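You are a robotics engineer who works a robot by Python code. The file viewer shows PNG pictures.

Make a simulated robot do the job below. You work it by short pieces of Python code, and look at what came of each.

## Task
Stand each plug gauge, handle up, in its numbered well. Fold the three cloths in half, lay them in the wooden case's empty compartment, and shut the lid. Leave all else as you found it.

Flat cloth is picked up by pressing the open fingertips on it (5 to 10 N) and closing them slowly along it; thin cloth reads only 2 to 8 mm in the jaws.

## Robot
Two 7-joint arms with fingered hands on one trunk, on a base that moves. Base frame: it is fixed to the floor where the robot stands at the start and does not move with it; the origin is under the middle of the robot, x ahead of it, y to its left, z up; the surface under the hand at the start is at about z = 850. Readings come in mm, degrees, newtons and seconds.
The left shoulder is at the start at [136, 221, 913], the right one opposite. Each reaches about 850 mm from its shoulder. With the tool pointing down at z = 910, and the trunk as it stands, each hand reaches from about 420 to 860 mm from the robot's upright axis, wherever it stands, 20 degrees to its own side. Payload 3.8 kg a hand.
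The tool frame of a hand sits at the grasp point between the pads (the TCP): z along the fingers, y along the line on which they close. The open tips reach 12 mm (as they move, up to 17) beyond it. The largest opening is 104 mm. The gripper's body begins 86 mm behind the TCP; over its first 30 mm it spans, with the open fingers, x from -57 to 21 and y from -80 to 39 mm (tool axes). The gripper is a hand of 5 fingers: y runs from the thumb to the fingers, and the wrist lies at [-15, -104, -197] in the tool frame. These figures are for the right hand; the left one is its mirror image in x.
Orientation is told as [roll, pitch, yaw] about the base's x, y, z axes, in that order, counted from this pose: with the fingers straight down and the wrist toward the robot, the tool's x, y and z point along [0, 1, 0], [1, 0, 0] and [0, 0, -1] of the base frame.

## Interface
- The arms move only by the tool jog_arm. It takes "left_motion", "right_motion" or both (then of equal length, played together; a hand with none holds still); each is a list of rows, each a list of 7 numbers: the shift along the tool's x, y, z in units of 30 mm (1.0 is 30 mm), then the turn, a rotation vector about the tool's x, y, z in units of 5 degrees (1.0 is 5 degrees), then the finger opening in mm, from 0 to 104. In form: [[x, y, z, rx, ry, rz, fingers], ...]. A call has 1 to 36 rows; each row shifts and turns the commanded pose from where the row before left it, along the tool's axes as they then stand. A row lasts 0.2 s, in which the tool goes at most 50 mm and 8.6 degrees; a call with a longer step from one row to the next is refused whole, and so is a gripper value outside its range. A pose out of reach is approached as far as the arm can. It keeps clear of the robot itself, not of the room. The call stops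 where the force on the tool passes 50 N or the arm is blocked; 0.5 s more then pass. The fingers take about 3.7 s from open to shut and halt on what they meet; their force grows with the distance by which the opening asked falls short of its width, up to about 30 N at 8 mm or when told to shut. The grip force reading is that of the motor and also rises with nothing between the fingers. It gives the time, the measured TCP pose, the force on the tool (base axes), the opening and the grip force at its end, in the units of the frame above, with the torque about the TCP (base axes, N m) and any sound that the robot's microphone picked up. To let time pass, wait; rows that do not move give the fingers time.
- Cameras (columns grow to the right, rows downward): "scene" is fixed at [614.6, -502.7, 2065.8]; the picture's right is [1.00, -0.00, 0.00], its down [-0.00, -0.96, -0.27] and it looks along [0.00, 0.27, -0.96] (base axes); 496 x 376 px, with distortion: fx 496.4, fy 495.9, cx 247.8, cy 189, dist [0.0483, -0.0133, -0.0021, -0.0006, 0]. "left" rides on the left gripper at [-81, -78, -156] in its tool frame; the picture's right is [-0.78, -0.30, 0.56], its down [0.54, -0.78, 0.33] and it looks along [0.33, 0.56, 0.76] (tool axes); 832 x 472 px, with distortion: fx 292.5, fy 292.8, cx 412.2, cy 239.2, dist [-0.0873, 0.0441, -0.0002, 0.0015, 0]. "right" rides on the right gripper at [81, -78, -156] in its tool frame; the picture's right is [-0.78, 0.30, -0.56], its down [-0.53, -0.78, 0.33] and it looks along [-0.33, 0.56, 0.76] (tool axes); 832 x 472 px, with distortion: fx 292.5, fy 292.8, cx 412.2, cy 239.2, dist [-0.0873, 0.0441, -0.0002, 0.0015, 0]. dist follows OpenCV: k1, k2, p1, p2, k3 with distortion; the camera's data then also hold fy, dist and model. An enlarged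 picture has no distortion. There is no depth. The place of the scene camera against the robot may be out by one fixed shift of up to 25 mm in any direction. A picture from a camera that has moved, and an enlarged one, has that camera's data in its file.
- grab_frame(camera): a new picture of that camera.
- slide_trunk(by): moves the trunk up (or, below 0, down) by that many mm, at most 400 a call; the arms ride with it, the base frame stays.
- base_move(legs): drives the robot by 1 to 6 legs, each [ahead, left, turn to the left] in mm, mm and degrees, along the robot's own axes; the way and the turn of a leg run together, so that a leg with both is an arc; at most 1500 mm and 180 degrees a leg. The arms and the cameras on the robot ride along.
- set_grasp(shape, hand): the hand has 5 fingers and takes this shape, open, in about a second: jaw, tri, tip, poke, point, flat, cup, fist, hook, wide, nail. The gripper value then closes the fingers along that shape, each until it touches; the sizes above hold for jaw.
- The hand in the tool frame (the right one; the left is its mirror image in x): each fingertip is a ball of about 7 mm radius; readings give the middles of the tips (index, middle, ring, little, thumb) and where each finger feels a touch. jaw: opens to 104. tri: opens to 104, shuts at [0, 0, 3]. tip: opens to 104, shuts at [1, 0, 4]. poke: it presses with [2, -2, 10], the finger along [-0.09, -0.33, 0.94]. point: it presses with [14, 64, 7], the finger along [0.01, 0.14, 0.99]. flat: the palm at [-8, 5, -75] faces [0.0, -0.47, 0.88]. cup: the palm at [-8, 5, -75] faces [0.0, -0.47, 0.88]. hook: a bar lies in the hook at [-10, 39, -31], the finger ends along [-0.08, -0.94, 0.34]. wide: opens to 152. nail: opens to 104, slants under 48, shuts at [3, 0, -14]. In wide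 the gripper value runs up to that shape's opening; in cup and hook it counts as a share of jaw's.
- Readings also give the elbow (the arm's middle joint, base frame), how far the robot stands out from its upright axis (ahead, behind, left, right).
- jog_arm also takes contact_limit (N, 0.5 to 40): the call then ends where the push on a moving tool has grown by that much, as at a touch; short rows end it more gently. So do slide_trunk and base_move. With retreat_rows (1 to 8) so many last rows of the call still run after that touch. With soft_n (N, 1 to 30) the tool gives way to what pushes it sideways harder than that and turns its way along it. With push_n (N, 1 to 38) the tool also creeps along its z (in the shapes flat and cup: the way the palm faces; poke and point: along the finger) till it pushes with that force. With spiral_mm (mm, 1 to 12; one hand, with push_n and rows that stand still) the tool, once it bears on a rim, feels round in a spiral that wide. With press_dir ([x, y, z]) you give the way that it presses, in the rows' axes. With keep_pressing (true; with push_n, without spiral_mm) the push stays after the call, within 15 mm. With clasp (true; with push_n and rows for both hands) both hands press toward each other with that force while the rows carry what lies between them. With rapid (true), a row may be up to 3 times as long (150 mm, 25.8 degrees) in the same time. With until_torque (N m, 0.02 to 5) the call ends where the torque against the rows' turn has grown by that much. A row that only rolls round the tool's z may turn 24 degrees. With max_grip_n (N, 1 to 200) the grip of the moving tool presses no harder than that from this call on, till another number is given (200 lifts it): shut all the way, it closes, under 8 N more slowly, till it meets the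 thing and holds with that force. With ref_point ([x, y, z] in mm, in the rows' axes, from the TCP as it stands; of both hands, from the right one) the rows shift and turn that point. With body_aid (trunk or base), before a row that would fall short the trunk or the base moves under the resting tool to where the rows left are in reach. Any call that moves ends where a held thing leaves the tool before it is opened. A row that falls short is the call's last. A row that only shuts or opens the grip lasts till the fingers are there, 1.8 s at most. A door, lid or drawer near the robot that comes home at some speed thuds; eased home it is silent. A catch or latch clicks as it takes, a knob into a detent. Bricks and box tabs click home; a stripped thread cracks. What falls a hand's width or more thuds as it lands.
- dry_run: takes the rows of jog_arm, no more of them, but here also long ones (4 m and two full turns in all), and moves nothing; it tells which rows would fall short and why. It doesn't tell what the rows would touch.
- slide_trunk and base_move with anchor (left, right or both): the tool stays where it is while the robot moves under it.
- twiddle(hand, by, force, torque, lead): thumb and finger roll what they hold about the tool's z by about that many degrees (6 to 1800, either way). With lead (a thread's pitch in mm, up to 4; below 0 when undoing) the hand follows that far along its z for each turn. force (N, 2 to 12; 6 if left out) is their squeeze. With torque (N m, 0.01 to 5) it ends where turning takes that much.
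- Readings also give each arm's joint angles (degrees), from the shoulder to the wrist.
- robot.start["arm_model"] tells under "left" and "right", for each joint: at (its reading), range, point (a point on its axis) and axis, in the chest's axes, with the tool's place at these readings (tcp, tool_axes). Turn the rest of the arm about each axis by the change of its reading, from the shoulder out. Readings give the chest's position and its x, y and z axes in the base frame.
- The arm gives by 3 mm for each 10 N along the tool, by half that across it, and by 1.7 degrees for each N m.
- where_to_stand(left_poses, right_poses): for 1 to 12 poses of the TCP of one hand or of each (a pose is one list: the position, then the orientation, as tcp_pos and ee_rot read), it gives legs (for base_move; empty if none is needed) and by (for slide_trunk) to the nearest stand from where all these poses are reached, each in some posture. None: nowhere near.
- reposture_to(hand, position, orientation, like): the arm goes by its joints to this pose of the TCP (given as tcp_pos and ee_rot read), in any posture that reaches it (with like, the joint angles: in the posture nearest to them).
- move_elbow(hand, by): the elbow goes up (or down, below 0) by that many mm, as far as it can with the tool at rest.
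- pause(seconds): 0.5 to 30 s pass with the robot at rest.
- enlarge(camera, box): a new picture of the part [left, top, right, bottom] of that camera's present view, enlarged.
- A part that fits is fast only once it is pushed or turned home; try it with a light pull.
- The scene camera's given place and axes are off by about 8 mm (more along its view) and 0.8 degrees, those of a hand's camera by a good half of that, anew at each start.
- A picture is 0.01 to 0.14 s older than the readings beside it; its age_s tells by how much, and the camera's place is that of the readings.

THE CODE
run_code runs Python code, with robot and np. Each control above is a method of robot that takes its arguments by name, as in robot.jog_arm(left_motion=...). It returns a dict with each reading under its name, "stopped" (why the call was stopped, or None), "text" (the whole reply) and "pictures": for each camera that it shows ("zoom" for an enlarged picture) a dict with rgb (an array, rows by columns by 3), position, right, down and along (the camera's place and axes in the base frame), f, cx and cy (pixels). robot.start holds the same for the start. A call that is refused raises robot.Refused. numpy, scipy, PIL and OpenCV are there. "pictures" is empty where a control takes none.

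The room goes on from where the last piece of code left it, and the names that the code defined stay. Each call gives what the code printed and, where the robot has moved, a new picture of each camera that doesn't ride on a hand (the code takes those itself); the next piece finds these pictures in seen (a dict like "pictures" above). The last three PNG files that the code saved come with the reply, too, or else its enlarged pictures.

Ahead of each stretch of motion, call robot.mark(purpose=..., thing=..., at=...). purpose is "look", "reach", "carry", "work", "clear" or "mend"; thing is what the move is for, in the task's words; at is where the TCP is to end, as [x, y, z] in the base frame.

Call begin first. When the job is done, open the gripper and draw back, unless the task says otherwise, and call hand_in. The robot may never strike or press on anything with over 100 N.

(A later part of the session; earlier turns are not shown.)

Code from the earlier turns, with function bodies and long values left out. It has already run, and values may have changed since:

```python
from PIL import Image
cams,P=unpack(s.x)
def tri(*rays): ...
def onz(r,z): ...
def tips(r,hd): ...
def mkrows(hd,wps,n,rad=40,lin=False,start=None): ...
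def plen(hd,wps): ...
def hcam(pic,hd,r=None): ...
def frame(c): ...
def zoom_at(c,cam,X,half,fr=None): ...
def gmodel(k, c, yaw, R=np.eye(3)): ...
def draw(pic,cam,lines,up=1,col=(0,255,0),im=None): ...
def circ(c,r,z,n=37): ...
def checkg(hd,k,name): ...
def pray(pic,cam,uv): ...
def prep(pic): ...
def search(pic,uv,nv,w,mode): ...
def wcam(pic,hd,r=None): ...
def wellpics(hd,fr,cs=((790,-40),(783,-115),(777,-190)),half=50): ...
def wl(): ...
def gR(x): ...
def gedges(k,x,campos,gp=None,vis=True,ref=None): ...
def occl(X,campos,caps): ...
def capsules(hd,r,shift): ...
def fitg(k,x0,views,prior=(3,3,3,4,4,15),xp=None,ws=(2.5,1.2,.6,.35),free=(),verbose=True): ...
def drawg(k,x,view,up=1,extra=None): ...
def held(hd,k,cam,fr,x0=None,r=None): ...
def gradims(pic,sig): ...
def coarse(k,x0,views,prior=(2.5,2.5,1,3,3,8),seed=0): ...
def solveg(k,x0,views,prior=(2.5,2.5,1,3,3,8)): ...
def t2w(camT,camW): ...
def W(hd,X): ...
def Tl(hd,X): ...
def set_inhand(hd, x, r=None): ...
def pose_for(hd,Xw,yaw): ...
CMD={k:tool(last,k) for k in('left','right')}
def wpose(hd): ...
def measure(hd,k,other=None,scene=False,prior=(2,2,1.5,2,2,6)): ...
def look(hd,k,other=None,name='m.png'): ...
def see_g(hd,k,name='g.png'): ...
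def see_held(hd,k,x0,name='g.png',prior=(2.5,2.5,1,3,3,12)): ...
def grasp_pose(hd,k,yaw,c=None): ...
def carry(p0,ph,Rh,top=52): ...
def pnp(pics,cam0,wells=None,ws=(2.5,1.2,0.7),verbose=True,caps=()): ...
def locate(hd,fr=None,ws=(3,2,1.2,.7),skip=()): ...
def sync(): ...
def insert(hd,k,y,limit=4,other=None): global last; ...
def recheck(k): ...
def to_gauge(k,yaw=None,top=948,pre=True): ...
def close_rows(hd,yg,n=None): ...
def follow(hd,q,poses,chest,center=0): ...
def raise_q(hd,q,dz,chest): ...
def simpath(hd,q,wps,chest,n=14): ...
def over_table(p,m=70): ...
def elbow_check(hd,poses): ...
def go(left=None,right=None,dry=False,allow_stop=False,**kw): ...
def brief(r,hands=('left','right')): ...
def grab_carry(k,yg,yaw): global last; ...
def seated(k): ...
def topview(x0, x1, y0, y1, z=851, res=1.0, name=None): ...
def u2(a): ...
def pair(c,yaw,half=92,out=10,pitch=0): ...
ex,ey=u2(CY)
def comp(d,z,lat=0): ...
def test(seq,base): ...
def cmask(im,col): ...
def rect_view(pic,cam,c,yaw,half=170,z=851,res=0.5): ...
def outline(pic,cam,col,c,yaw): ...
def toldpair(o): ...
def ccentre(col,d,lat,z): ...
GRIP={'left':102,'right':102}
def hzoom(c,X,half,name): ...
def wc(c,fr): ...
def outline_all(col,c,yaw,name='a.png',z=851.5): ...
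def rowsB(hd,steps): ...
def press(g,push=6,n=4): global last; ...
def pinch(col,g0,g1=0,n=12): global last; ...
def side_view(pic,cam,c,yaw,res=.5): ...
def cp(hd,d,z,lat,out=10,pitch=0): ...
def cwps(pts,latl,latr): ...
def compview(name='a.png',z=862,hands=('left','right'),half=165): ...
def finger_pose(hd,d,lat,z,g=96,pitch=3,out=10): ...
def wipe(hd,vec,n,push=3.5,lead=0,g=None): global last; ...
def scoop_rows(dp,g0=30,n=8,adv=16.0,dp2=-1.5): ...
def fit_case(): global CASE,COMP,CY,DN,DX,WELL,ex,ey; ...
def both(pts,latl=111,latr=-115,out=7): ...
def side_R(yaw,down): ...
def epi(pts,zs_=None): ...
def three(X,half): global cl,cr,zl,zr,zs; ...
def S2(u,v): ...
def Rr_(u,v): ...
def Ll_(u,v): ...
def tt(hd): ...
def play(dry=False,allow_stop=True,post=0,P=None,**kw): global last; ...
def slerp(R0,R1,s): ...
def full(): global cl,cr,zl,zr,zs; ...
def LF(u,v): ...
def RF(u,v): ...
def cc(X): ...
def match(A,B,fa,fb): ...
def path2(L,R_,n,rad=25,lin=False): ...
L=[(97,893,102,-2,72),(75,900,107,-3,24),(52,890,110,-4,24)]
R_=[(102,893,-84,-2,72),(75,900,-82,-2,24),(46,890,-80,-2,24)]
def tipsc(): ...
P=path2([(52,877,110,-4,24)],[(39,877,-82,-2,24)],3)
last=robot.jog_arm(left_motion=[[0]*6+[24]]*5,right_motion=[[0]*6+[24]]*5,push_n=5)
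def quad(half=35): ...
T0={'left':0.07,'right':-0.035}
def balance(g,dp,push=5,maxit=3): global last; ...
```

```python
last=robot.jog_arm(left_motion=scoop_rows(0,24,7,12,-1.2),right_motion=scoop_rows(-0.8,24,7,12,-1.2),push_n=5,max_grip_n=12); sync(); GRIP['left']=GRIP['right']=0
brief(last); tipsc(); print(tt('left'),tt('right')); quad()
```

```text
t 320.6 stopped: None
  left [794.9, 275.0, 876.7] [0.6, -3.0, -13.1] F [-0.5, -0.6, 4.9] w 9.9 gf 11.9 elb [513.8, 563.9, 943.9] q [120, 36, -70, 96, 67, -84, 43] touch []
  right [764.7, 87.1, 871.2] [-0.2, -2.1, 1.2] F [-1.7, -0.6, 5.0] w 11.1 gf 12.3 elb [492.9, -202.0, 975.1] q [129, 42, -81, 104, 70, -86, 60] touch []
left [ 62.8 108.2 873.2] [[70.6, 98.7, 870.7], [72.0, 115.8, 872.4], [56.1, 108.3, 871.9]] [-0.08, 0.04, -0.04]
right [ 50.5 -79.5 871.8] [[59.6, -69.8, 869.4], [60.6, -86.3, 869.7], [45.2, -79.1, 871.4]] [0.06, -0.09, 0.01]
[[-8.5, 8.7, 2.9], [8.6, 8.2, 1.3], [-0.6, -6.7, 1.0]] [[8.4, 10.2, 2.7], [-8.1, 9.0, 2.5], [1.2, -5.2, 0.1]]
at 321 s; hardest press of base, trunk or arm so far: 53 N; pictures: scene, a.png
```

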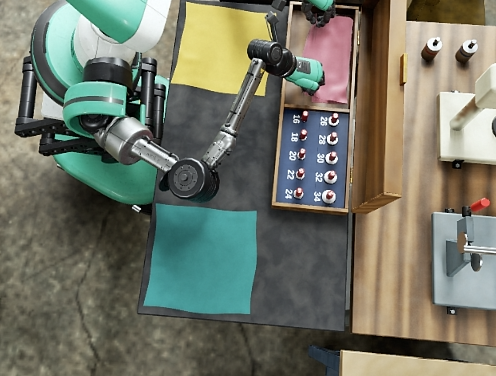

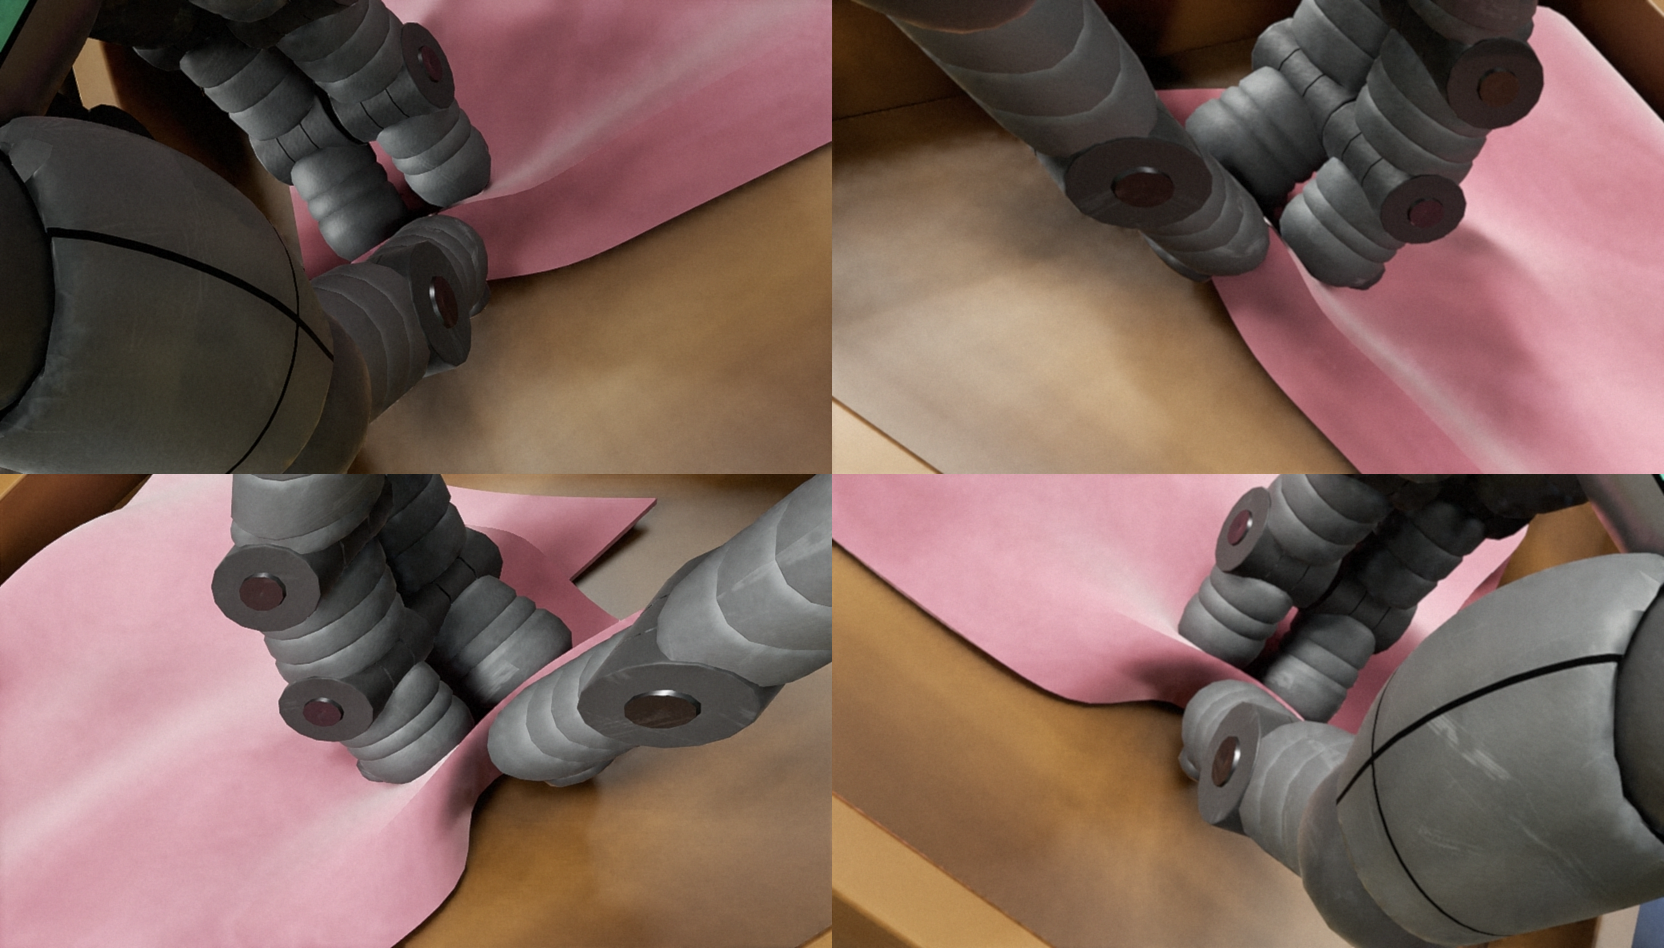

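```python
sync()
P=path2([(63,890,108,-4),(68,930,108,-8)],[(52,890,-80,-3),(62,930,-81,-8)],6)
robot.mark(purpose='carry',thing='pink cloth',at=[float(v) for v in P['right'][-1][0]])
play(P=P); print(tt('left'),tt('right')); quad(60); full()
```

```text
t 322.3 stopped: None
  left [801.5, 274.4, 929.5] [0.9, -7.9, -13.1] F [0.3, -0.1, 0.1] w 9.8 gf 11.7 elb [513.8, 559.1, 961.1] q [124, 35, -67, 94, 66, -85, 42] touch []
  right [778.8, 85.2, 927.9] [-1.1, -8.0, 0.8] F [-0.3, 0.1, 0.0] w 9.4 gf 11.8 elb [493.1, -194.9, 992.9] q [133, 40, -78, 101, 68, -88, 58] touch []
[[-9.5, 10.3, 2.8], [8.6, 8.2, 1.3], [-0.6, -6.7, 1.0]] [[8.4, 10.2, 2.7], [-8.1, 9.0, 2.5], [-0.1, -5.5, 1.0]]
at 322 s; hardest press of base, trunk or arm so far: 53 N; pictures: scene, a.png, b.png
```

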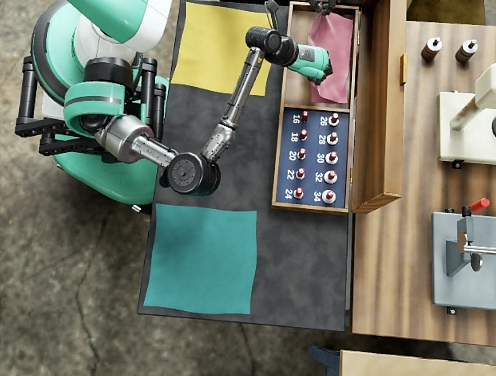

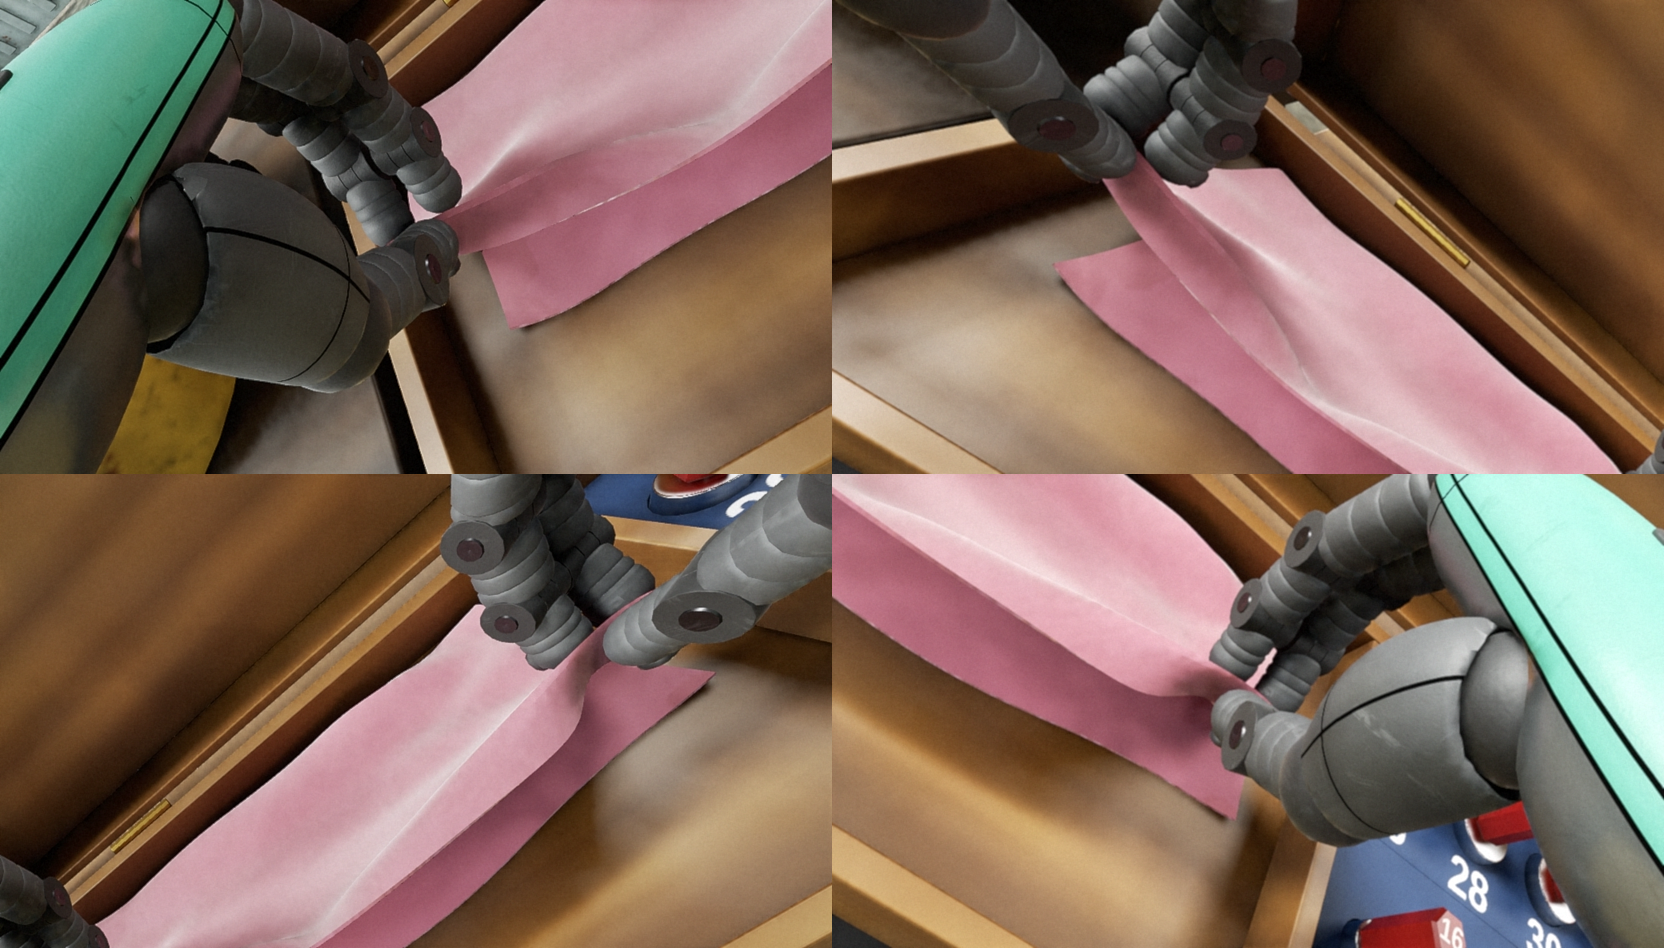

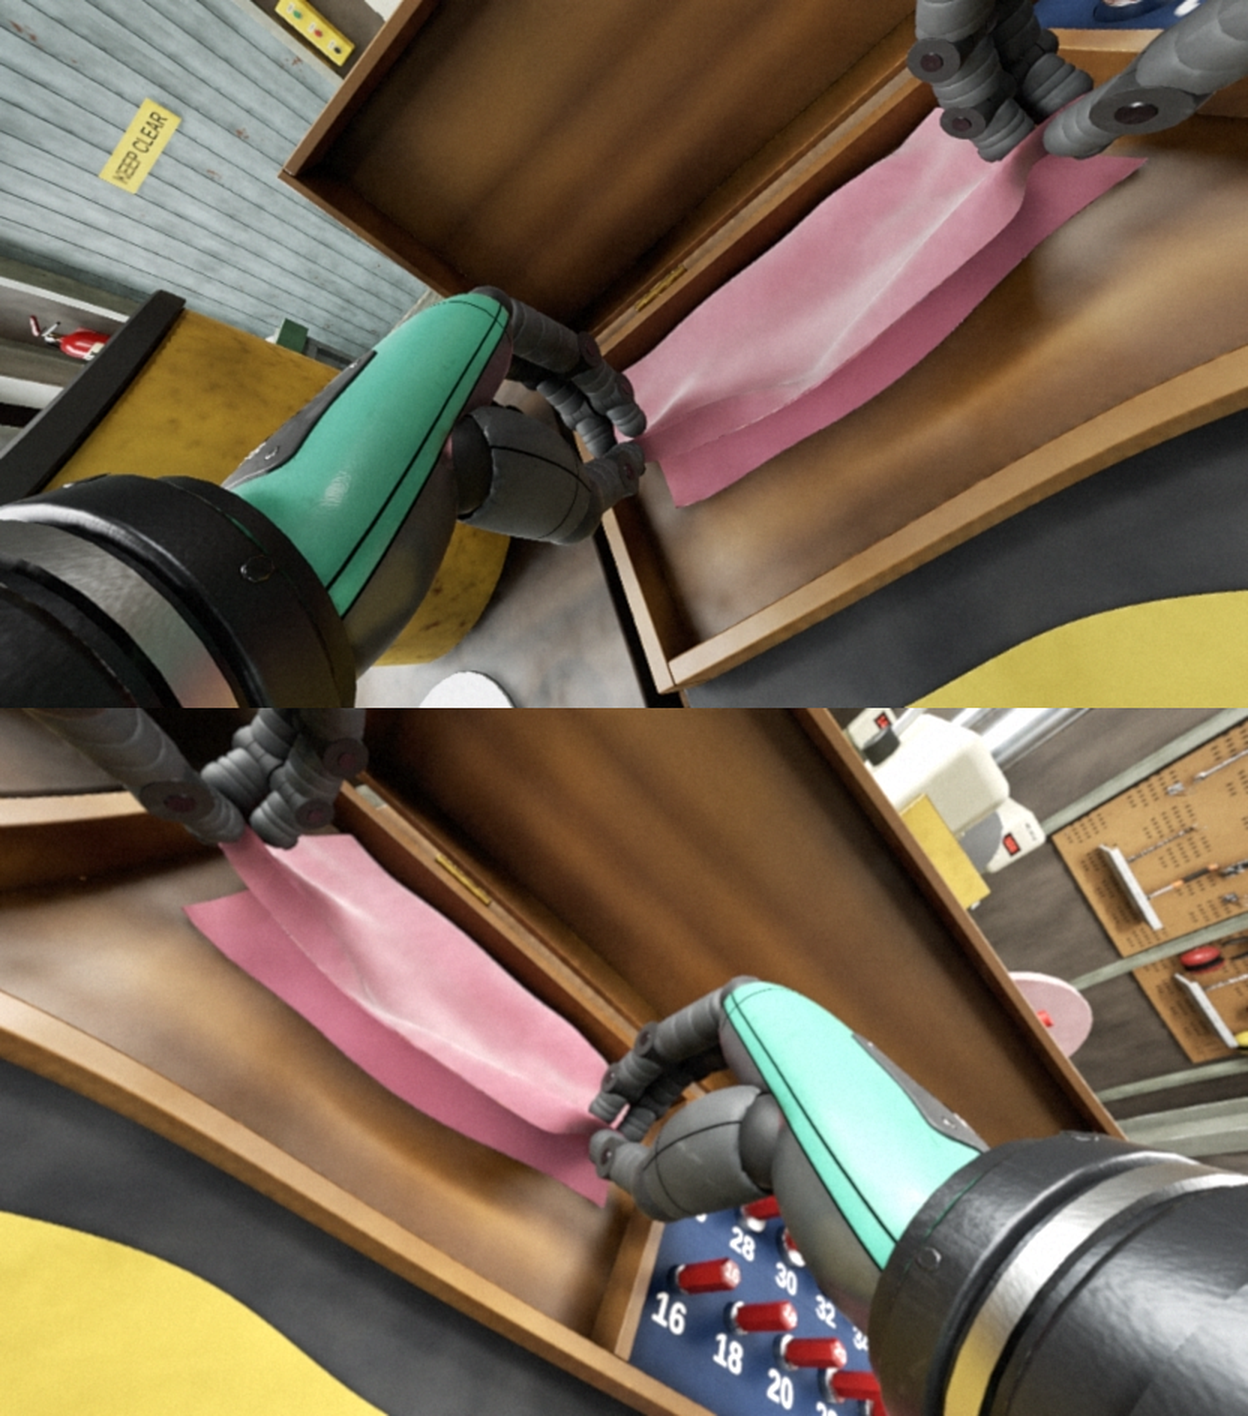

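```python
sync()
P=path2([(85,990,104,-12),(55,1060,100,-17),(21,1103,98,-20)],[(82,990,-88,-12),(55,1060,-93,-17),(21,1103,-95,-20)],13)
play(P=P,dry=True)
robot.mark(purpose='carry',thing='pink cloth',at=[float(v) for v in P['right'][-1][0]])
play(P=P,post=1); print(tt('left'),tt('right')); full()
zs=zoom_at('scene',cams['S'],comp(35,930,-60),130); Image.fromarray(zs['rgb']).resize((992,750),Image.LANCZOS).save('a.png')
```

```text
max step 22.1 mm 1.4 deg
['every row is in reach']
  sim left elbow min over table 9999 margin 22 err 0.2 end elbow [ 499.  541. 1036.] [140.  31. -60.  90.  68. -93.  41.]
  sim right elbow min over table 994 margin 19 err 0.2 end elbow [ 469. -181. 1060.] [149.  37. -71.  95.  71. -96.  51.]
t 325.3 stopped: None
  left [750.2, 268.6, 1105.7] [2.7, -19.4, -13.6] F [0.2, -0.3, -0.2] w 9.8 gf 12.3 elb [498.0, 540.0, 1039.0] q [141, 31, -61, 89, 69, -93, 40] touch []
  right [735.0, 74.1, 1104.2] [-2.4, -19.6, 1.3] F [-0.5, 0.1, -0.3] w 9.4 gf 11.7 elb [468.0, -182.1, 1061.9] q [149, 37, -71, 94, 71, -96, 51] touch []
[[-9.5, 10.3, 2.8], [8.6, 8.2, 1.3], [-0.6, -6.7, 1.0]] [[8.4, 10.2, 2.7], [-8.1, 9.0, 2.5], [-0.1, -5.5, 1.0]]
at 327 s; hardest press of base, trunk or arm so far: 53 N; pictures: scene, b.png, a.png
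```

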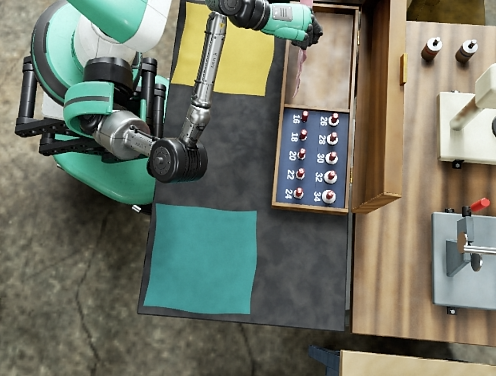

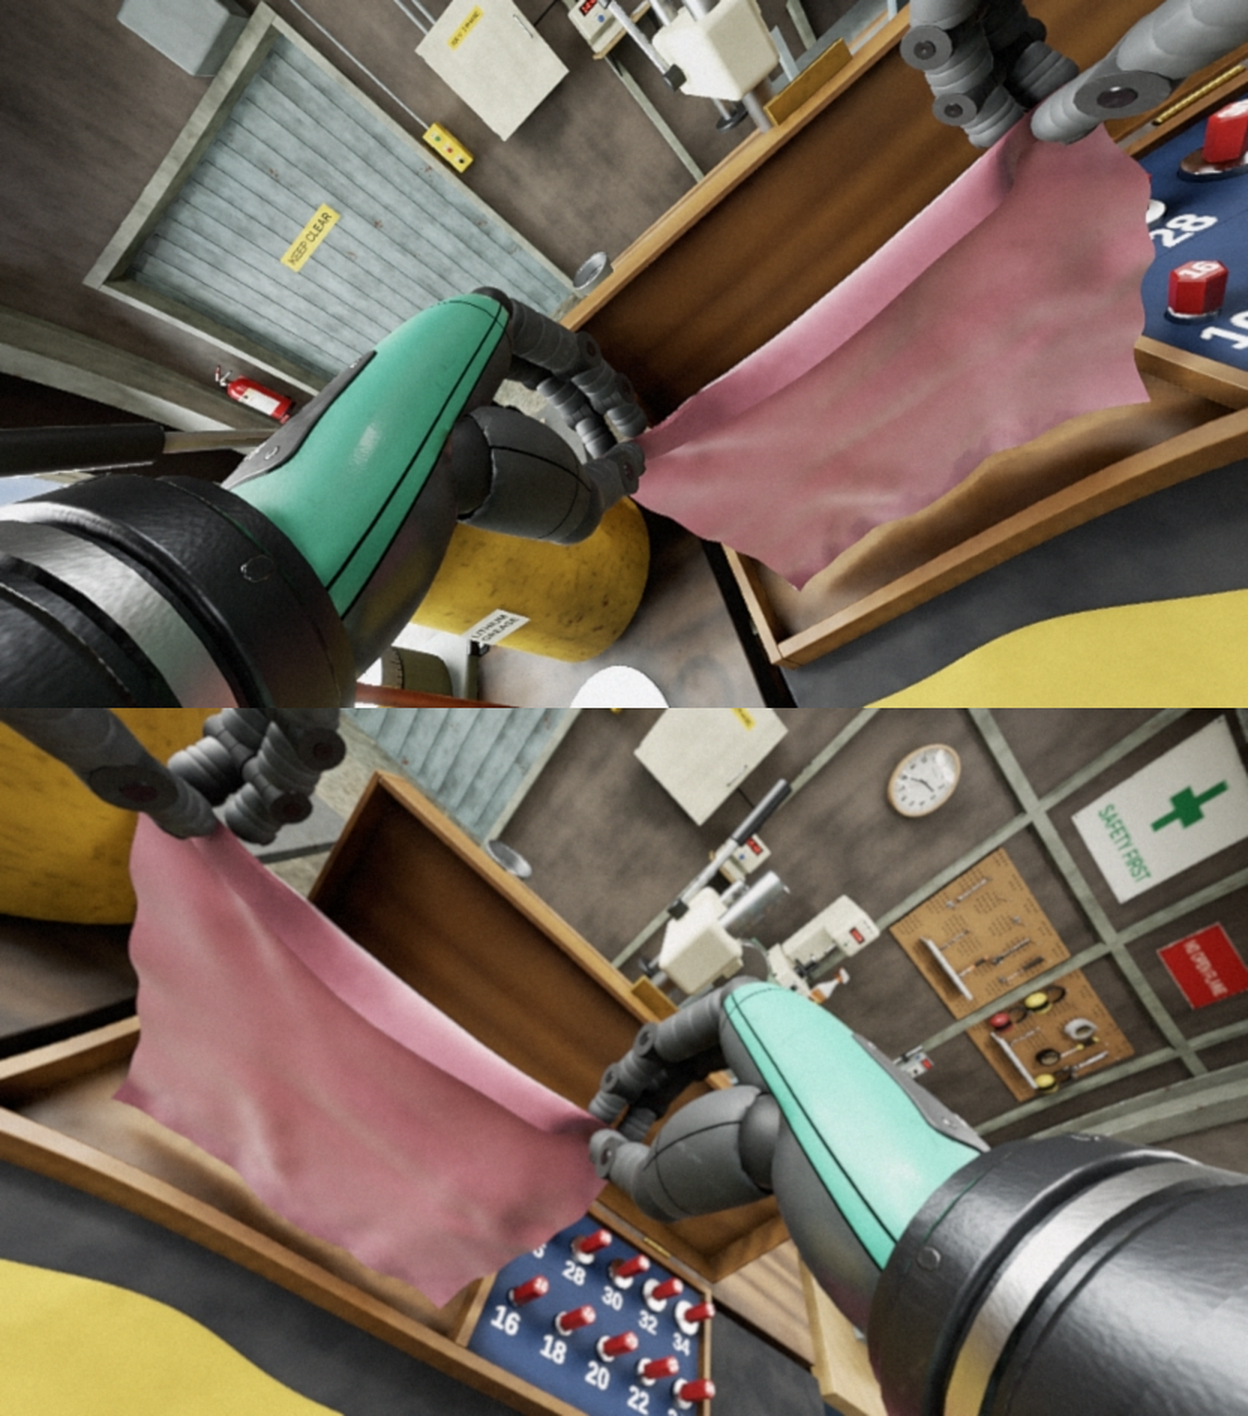

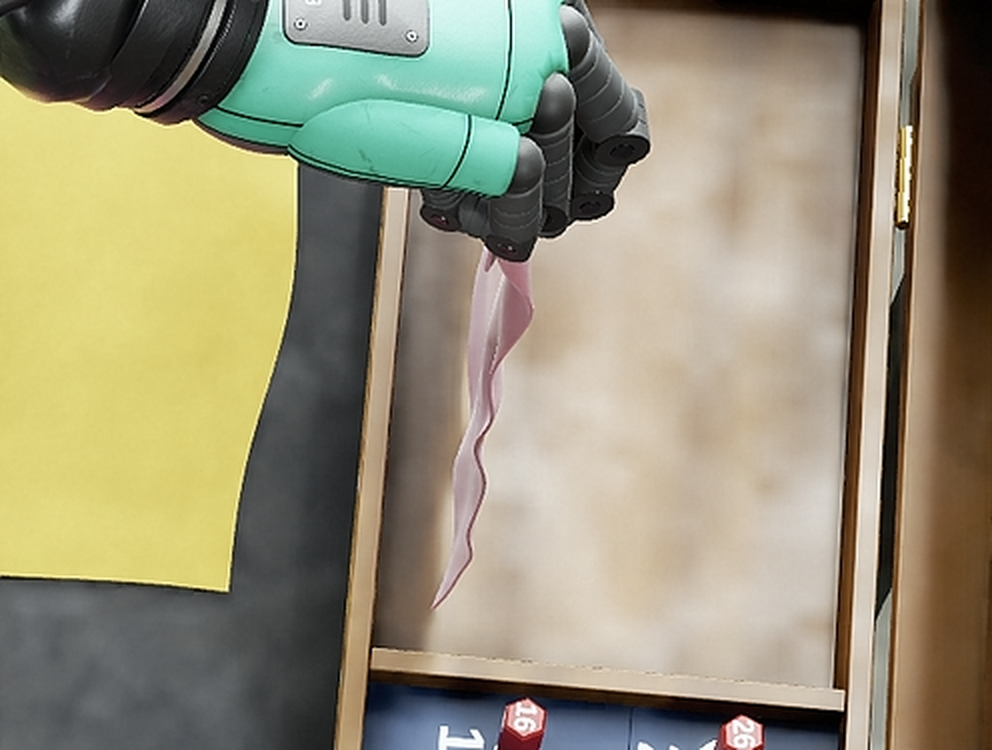

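```python
X,e=tri(LF(1150,402),S2(432,609),RF(441,1307)); print('BR',cc(X),e)
for nm,ry in (('BL-left',LF(800,592)),('BL-right',RF(112,1097)),('mid-left',LF(985,458))): print(nm,[cc(onz(ry,z)).tolist() for z in (X[2]-8,X[2])])
tipsc()
```

```text
BR [  22.1 -124.4  873.6] [0.5, 0.9, 1.4]
BL-left [[27.3, 118.1, 865.6], [24.3, 116.0, 873.6]]
BL-right [[32.3, 124.8, 865.6], [28.9, 121.4, 873.6]]
mid-left [[42.1, -43.5, 865.6], [38.7, -41.9, 873.6]]
left [  20.5   97.6 1102.5] [[30.1, 87.0, 1102.9], [29.6, 105.2, 1104.3], [14.5, 97.8, 1099.4]] [0.0, 0.02, 0.0]
right [  21.9  -95.4 1104.7] [[31.3, -85.7, 1105.3], [32.1, -102.2, 1105.8], [17.1, -96.2, 1101.9]] [0.03, -0.08, 0.0]
at 327 s; hardest press of base, trunk or arm so far: 53 N; pictures: none, as the robot has not moved
```

```python
sync()
W_=[(14,1095,-20),(32,1077,-19),(95,1028,-20),(148,976,-25),(173,946,-29)]
P=path2([(d,z,99,p) for d,z,p in W_],[(d,z,-94,p) for d,z,p in W_],17)
play(P=P,dry=True)
robot.mark(purpose='work',thing='pink cloth',at=[float(v) for v in P['right'][-1][0]])
play(P=P); print(tt('left'),tt('right'))
compview('a.png',z=862); full()
zs=zoom_at('scene',cams['S'],comp(120,880,-110),60); Image.fromarray(zs['rgb']).resize((992,750),Image.LANCZOS).save('c.png')
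```

```text
max step 18.8 mm 1.4 deg
['every row is in reach']
  sim left elbow min over table 9999 margin 22 err 0.1 end elbow [528. 537. 951.] [121.  30. -71.  85.  46. -63.  44.]
  sim right elbow min over table 979 margin 19 err 0.1 end elbow [ 498. -193.  979.] [130.  40. -83.  94.  46. -68.  58.]
t 331.8 stopped: None
  left [903.2, 251.9, 950.7] [3.8, -29.1, -14.4] F [-0.1, -0.4, 0.1] w 9.8 gf 12.2 elb [528.0, 535.9, 951.1] q [121, 30, -71, 85, 46, -63, 44] touch []
  right [885.6, 59.7, 946.1] [-3.7, -28.8, 1.7] F [-1.0, 0.4, -0.3] w 9.4 gf 12.3 elb [498.0, -192.8, 979.1] q [130, 40, -83, 94, 46, -68, 58] touch []
[[-9.5, 10.3, 2.8], [8.6, 8.2, 1.3], [-0.6, -6.7, 1.0]] [[8.4, 10.2, 2.7], [-8.1, 9.0, 2.5], [-0.1, -5.5, 1.0]]
at 332 s; hardest press of base, trunk or arm so far: 53 N; pictures: scene, a.png, b.png, c.png
```

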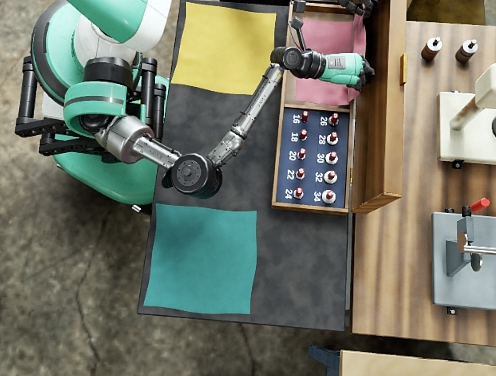

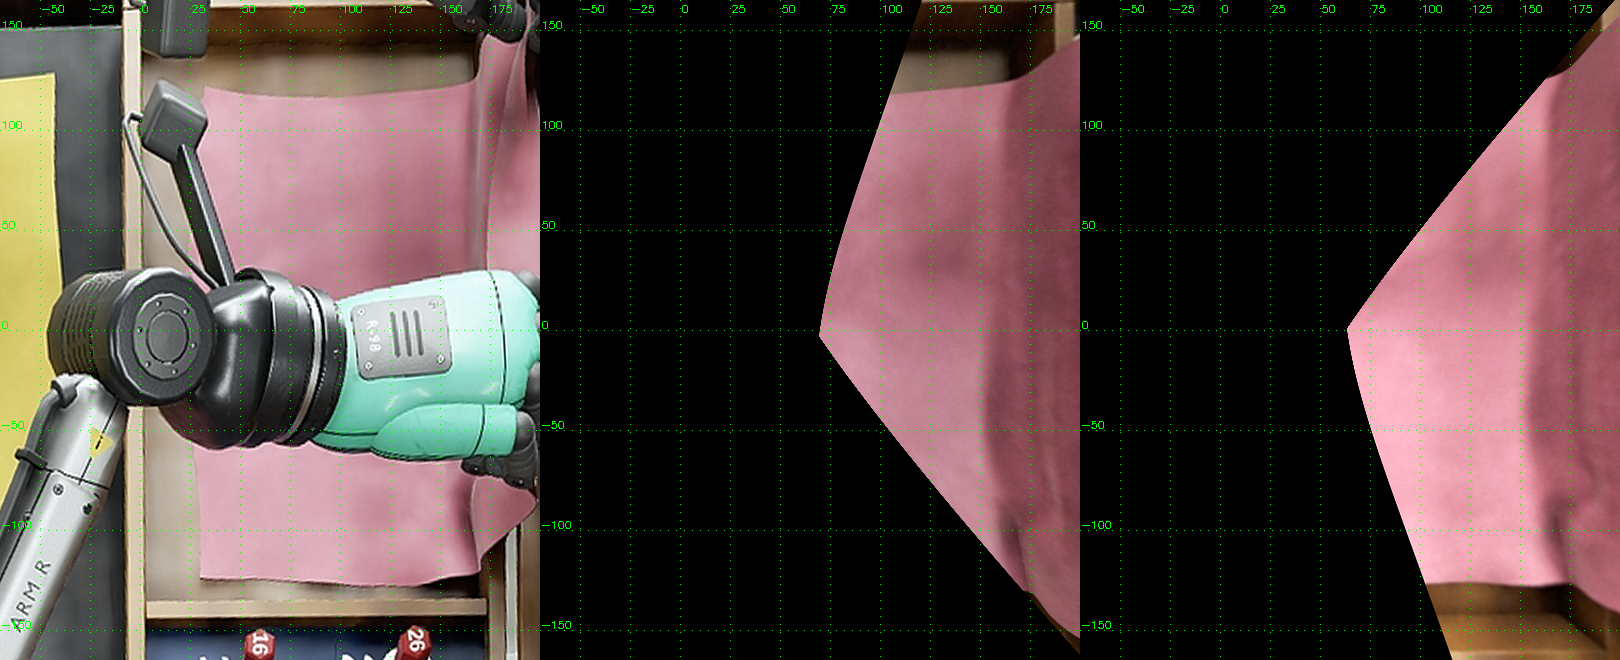

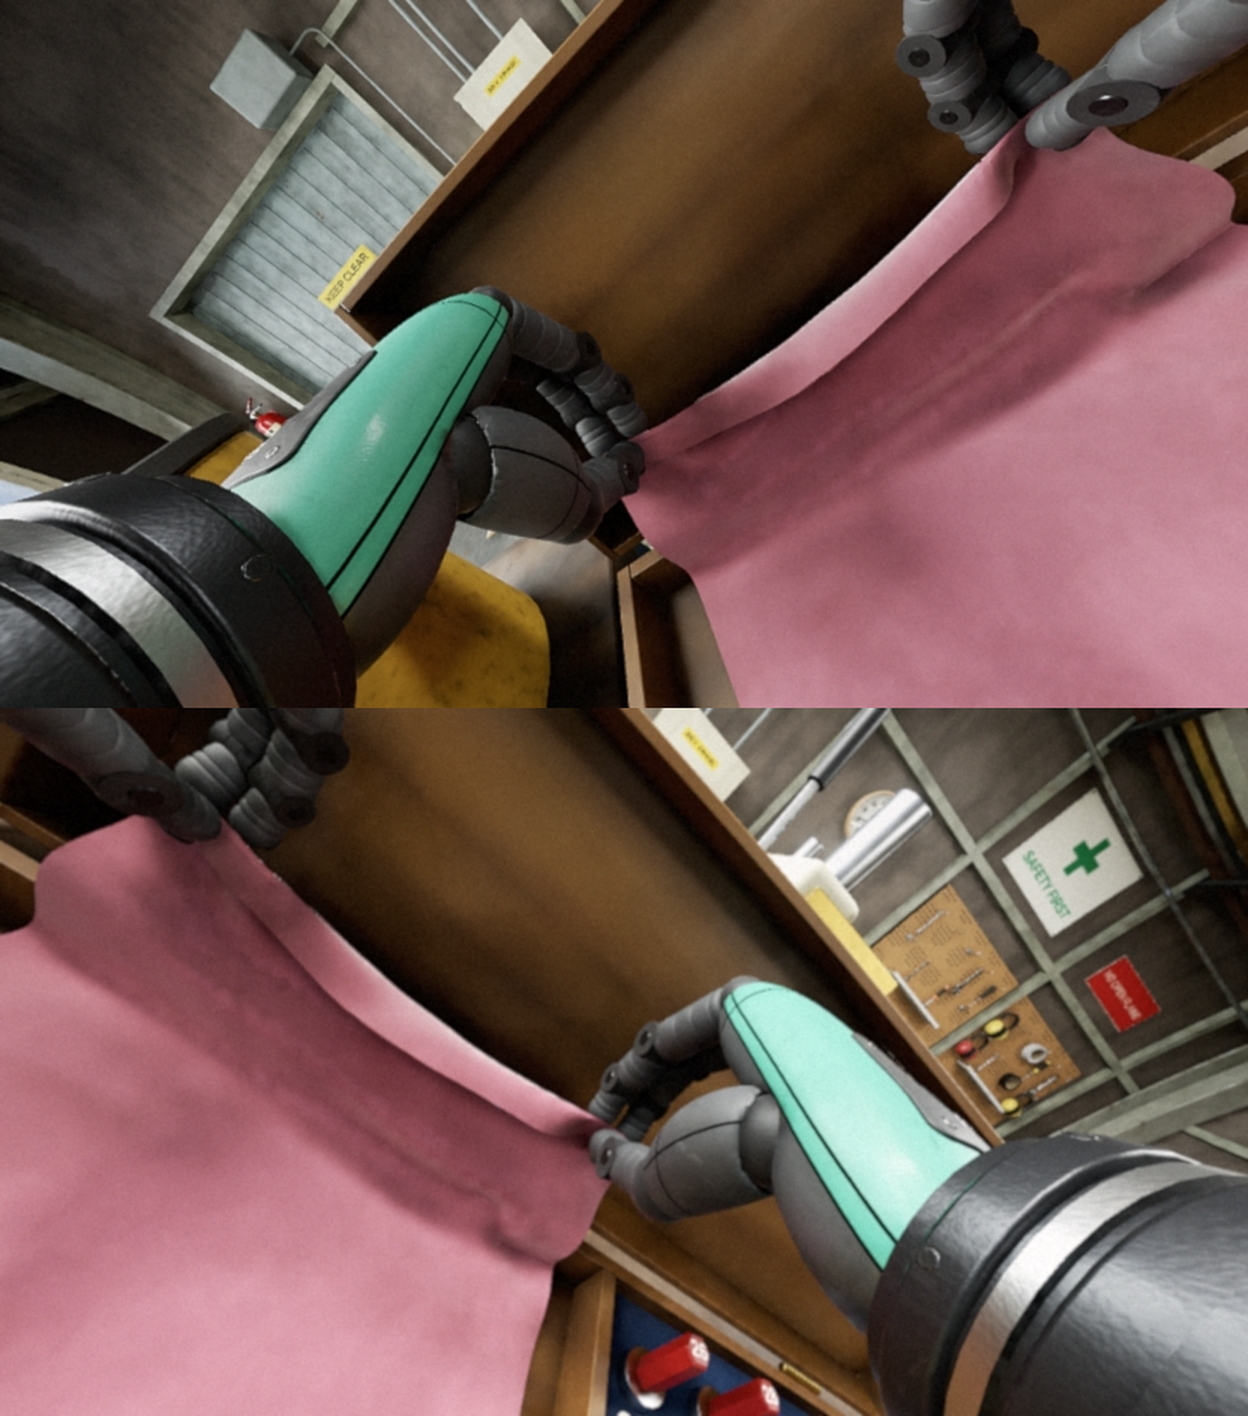

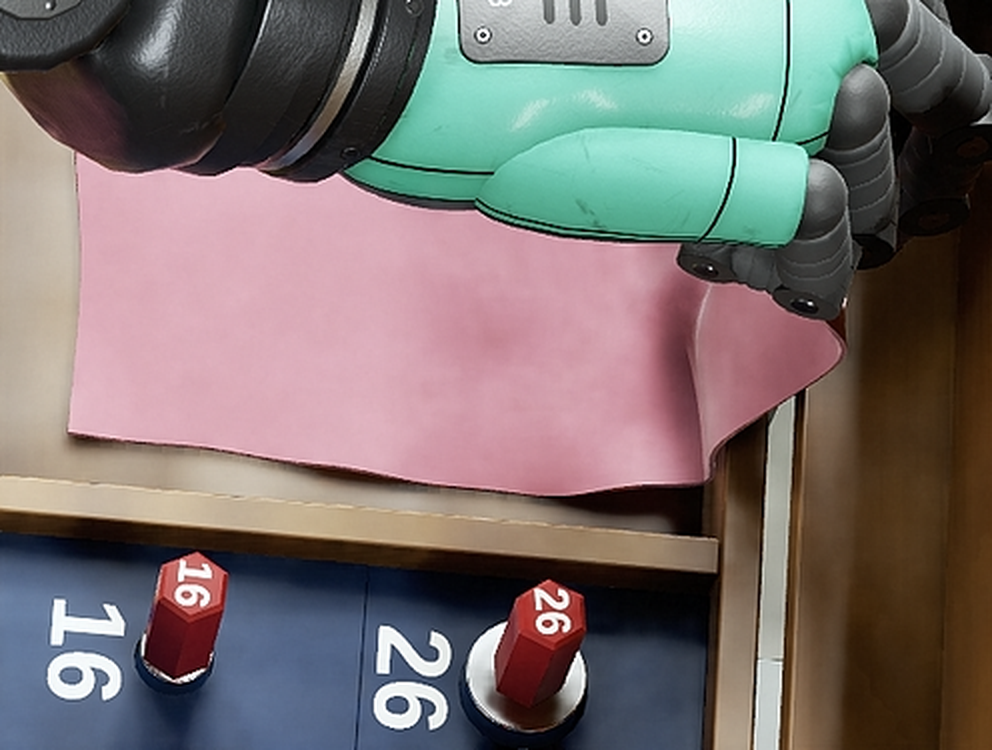

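```python
sync()
W_=[(150,945,-28),(108,935,-26),(75,913,-24),(57,895,-24)]
P=path2([(d,z,98,p) for d,z,p in W_],[(d,z,-96,p) for d,z,p in W_],12)
robot.mark(purpose='work',thing='pink cloth',at=[float(v) for v in P['right'][-1][0]])
play(P=P); print(tt('left'),tt('right'))
compview('a.png',z=865); full()
zs=zoom_at('scene',cams['S'],comp(100,880,-110),60); Image.fromarray(zs['rgb']).resize((992,750),Image.LANCZOS).save('c.png')
```

```text
t 334.5 stopped: None
  left [787.8, 265.3, 898.5] [3.2, -23.7, -13.5] F [0.3, -0.3, 0.0] w 9.8 gf 11.8 elb [493.1, 595.2, 930.9] q [117, 44, -70, 114, 47, -76, 56] touch []
  right [770.1, 70.9, 896.3] [-3.4, -24.0, 1.6] F [-0.9, 0.4, -0.2] w 9.4 gf 11.6 elb [468.1, -233.0, 967.0] q [129, 50, -82, 120, 48, -81, 69] touch []
[[-9.5, 10.3, 2.8], [8.6, 8.2, 1.3], [-0.6, -6.7, 1.0]] [[8.4, 10.2, 2.7], [-8.1, 9.0, 2.5], [-0.1, -5.5, 1.0]]
at 335 s; hardest press of base, trunk or arm so far: 53 N; pictures: scene, a.png, b.png, c.png
```

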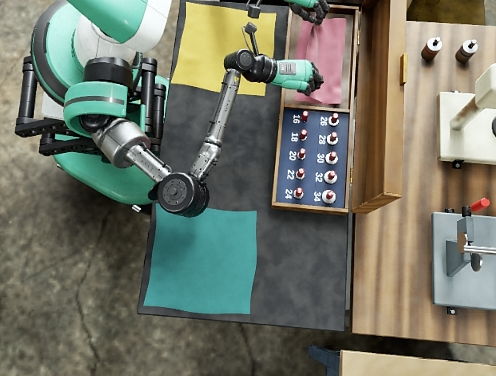

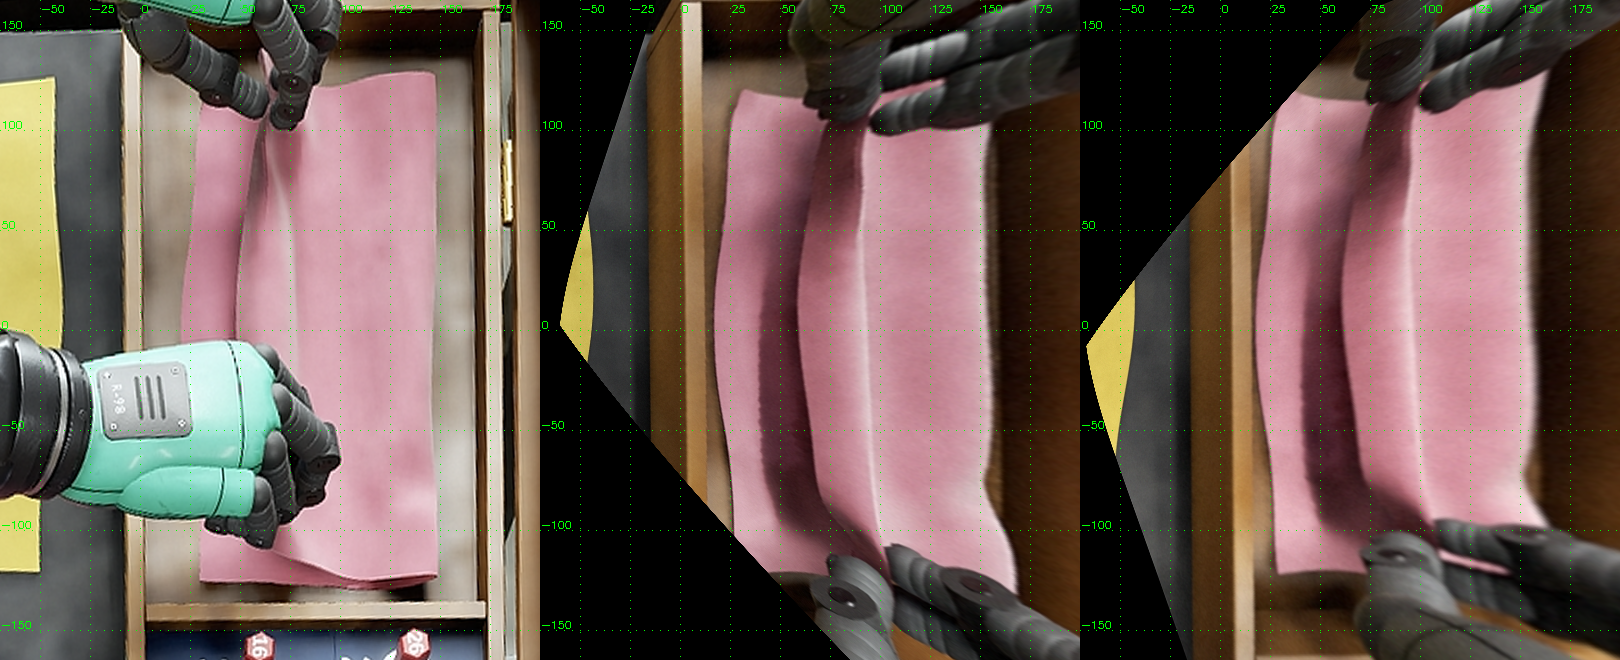

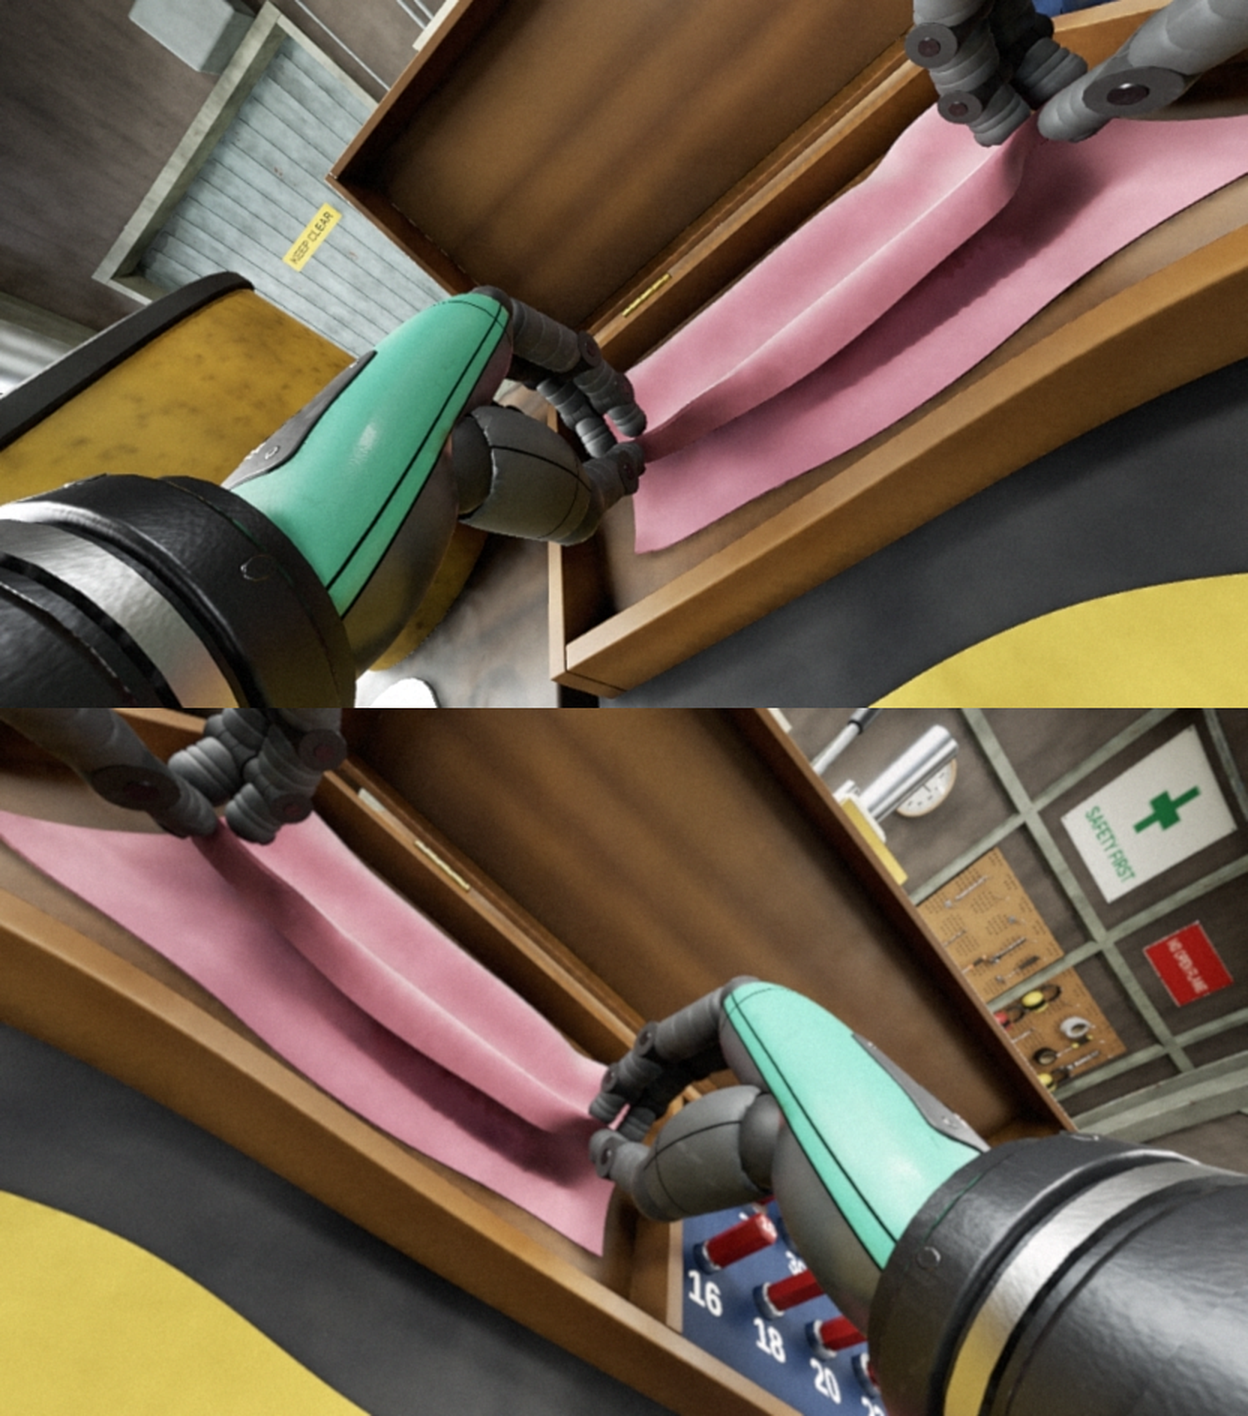

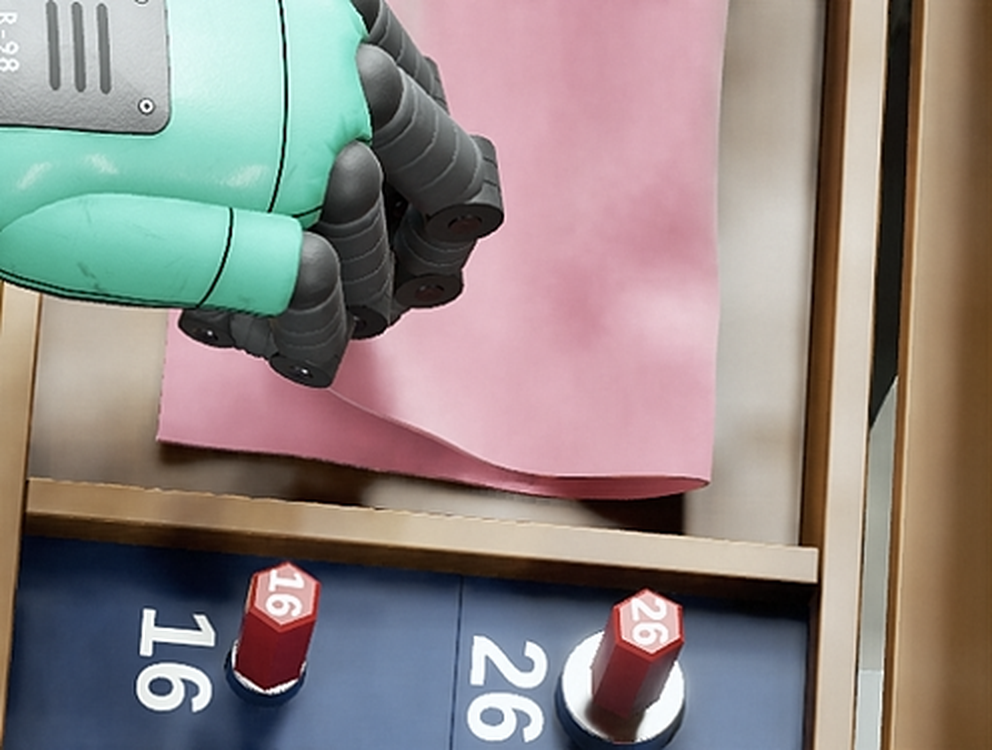

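```python
def chain(*parts):
    """parts: (L,R,n) path2 pieces or ('grip',g) rows, chained from CMD"""
    sc,sg=dict(CMD),dict(GRIP); P={'left':[],'right':[]}
    for pt in parts:
        if pt[0]=='grip': Q={hd:[(CMD[hd][0],CMD[hd][1],float(pt[1]))] for hd in P}
        else: Q=path2(*pt)
        for hd in P: P[hd]+=Q[hd]; CMD[hd]=Q[hd][-1][:2]; GRIP[hd]=Q[hd][-1][2]
    CMD.update(sc); GRIP.update(sg); return P
sync()
P=chain(([(50,888,98,-20)],[(50,888,-96,-20)],3),('grip',26),([(45,910,98,-20,26),(10,945,98,-14,28),(-50,975,98,-6,28)],[(45,910,-96,-20,26),(10,945,-96,-14,28),(-50,975,-96,-6,28)],9))
robot.mark(purpose='clear',thing='pink cloth',at=[float(v) for v in P['right'][-1][0]])
play(P=P); compview('a.png',z=865); full()
```

```text
t 338.2 stopped: None
  left [681.2, 278.4, 977.3] [0.7, -6.3, -13.4] F [0.5, 0.1, -0.1] w 28.5 gf 0.0 elb [488.1, 589.1, 986.8] q [130, 42, -61, 112, 77, -98, 53] touch []
  right [664.5, 82.5, 976.4] [-0.8, -5.7, 0.8] F [-0.1, -0.3, 0.0] w 27.8 gf 0.0 elb [463.1, -218.0, 1020.1] q [141, 46, -72, 115, 81, -100, 66] touch []
at 338 s; hardest press of base, trunk or arm so far: 53 N; pictures: scene, a.png, b.png
```

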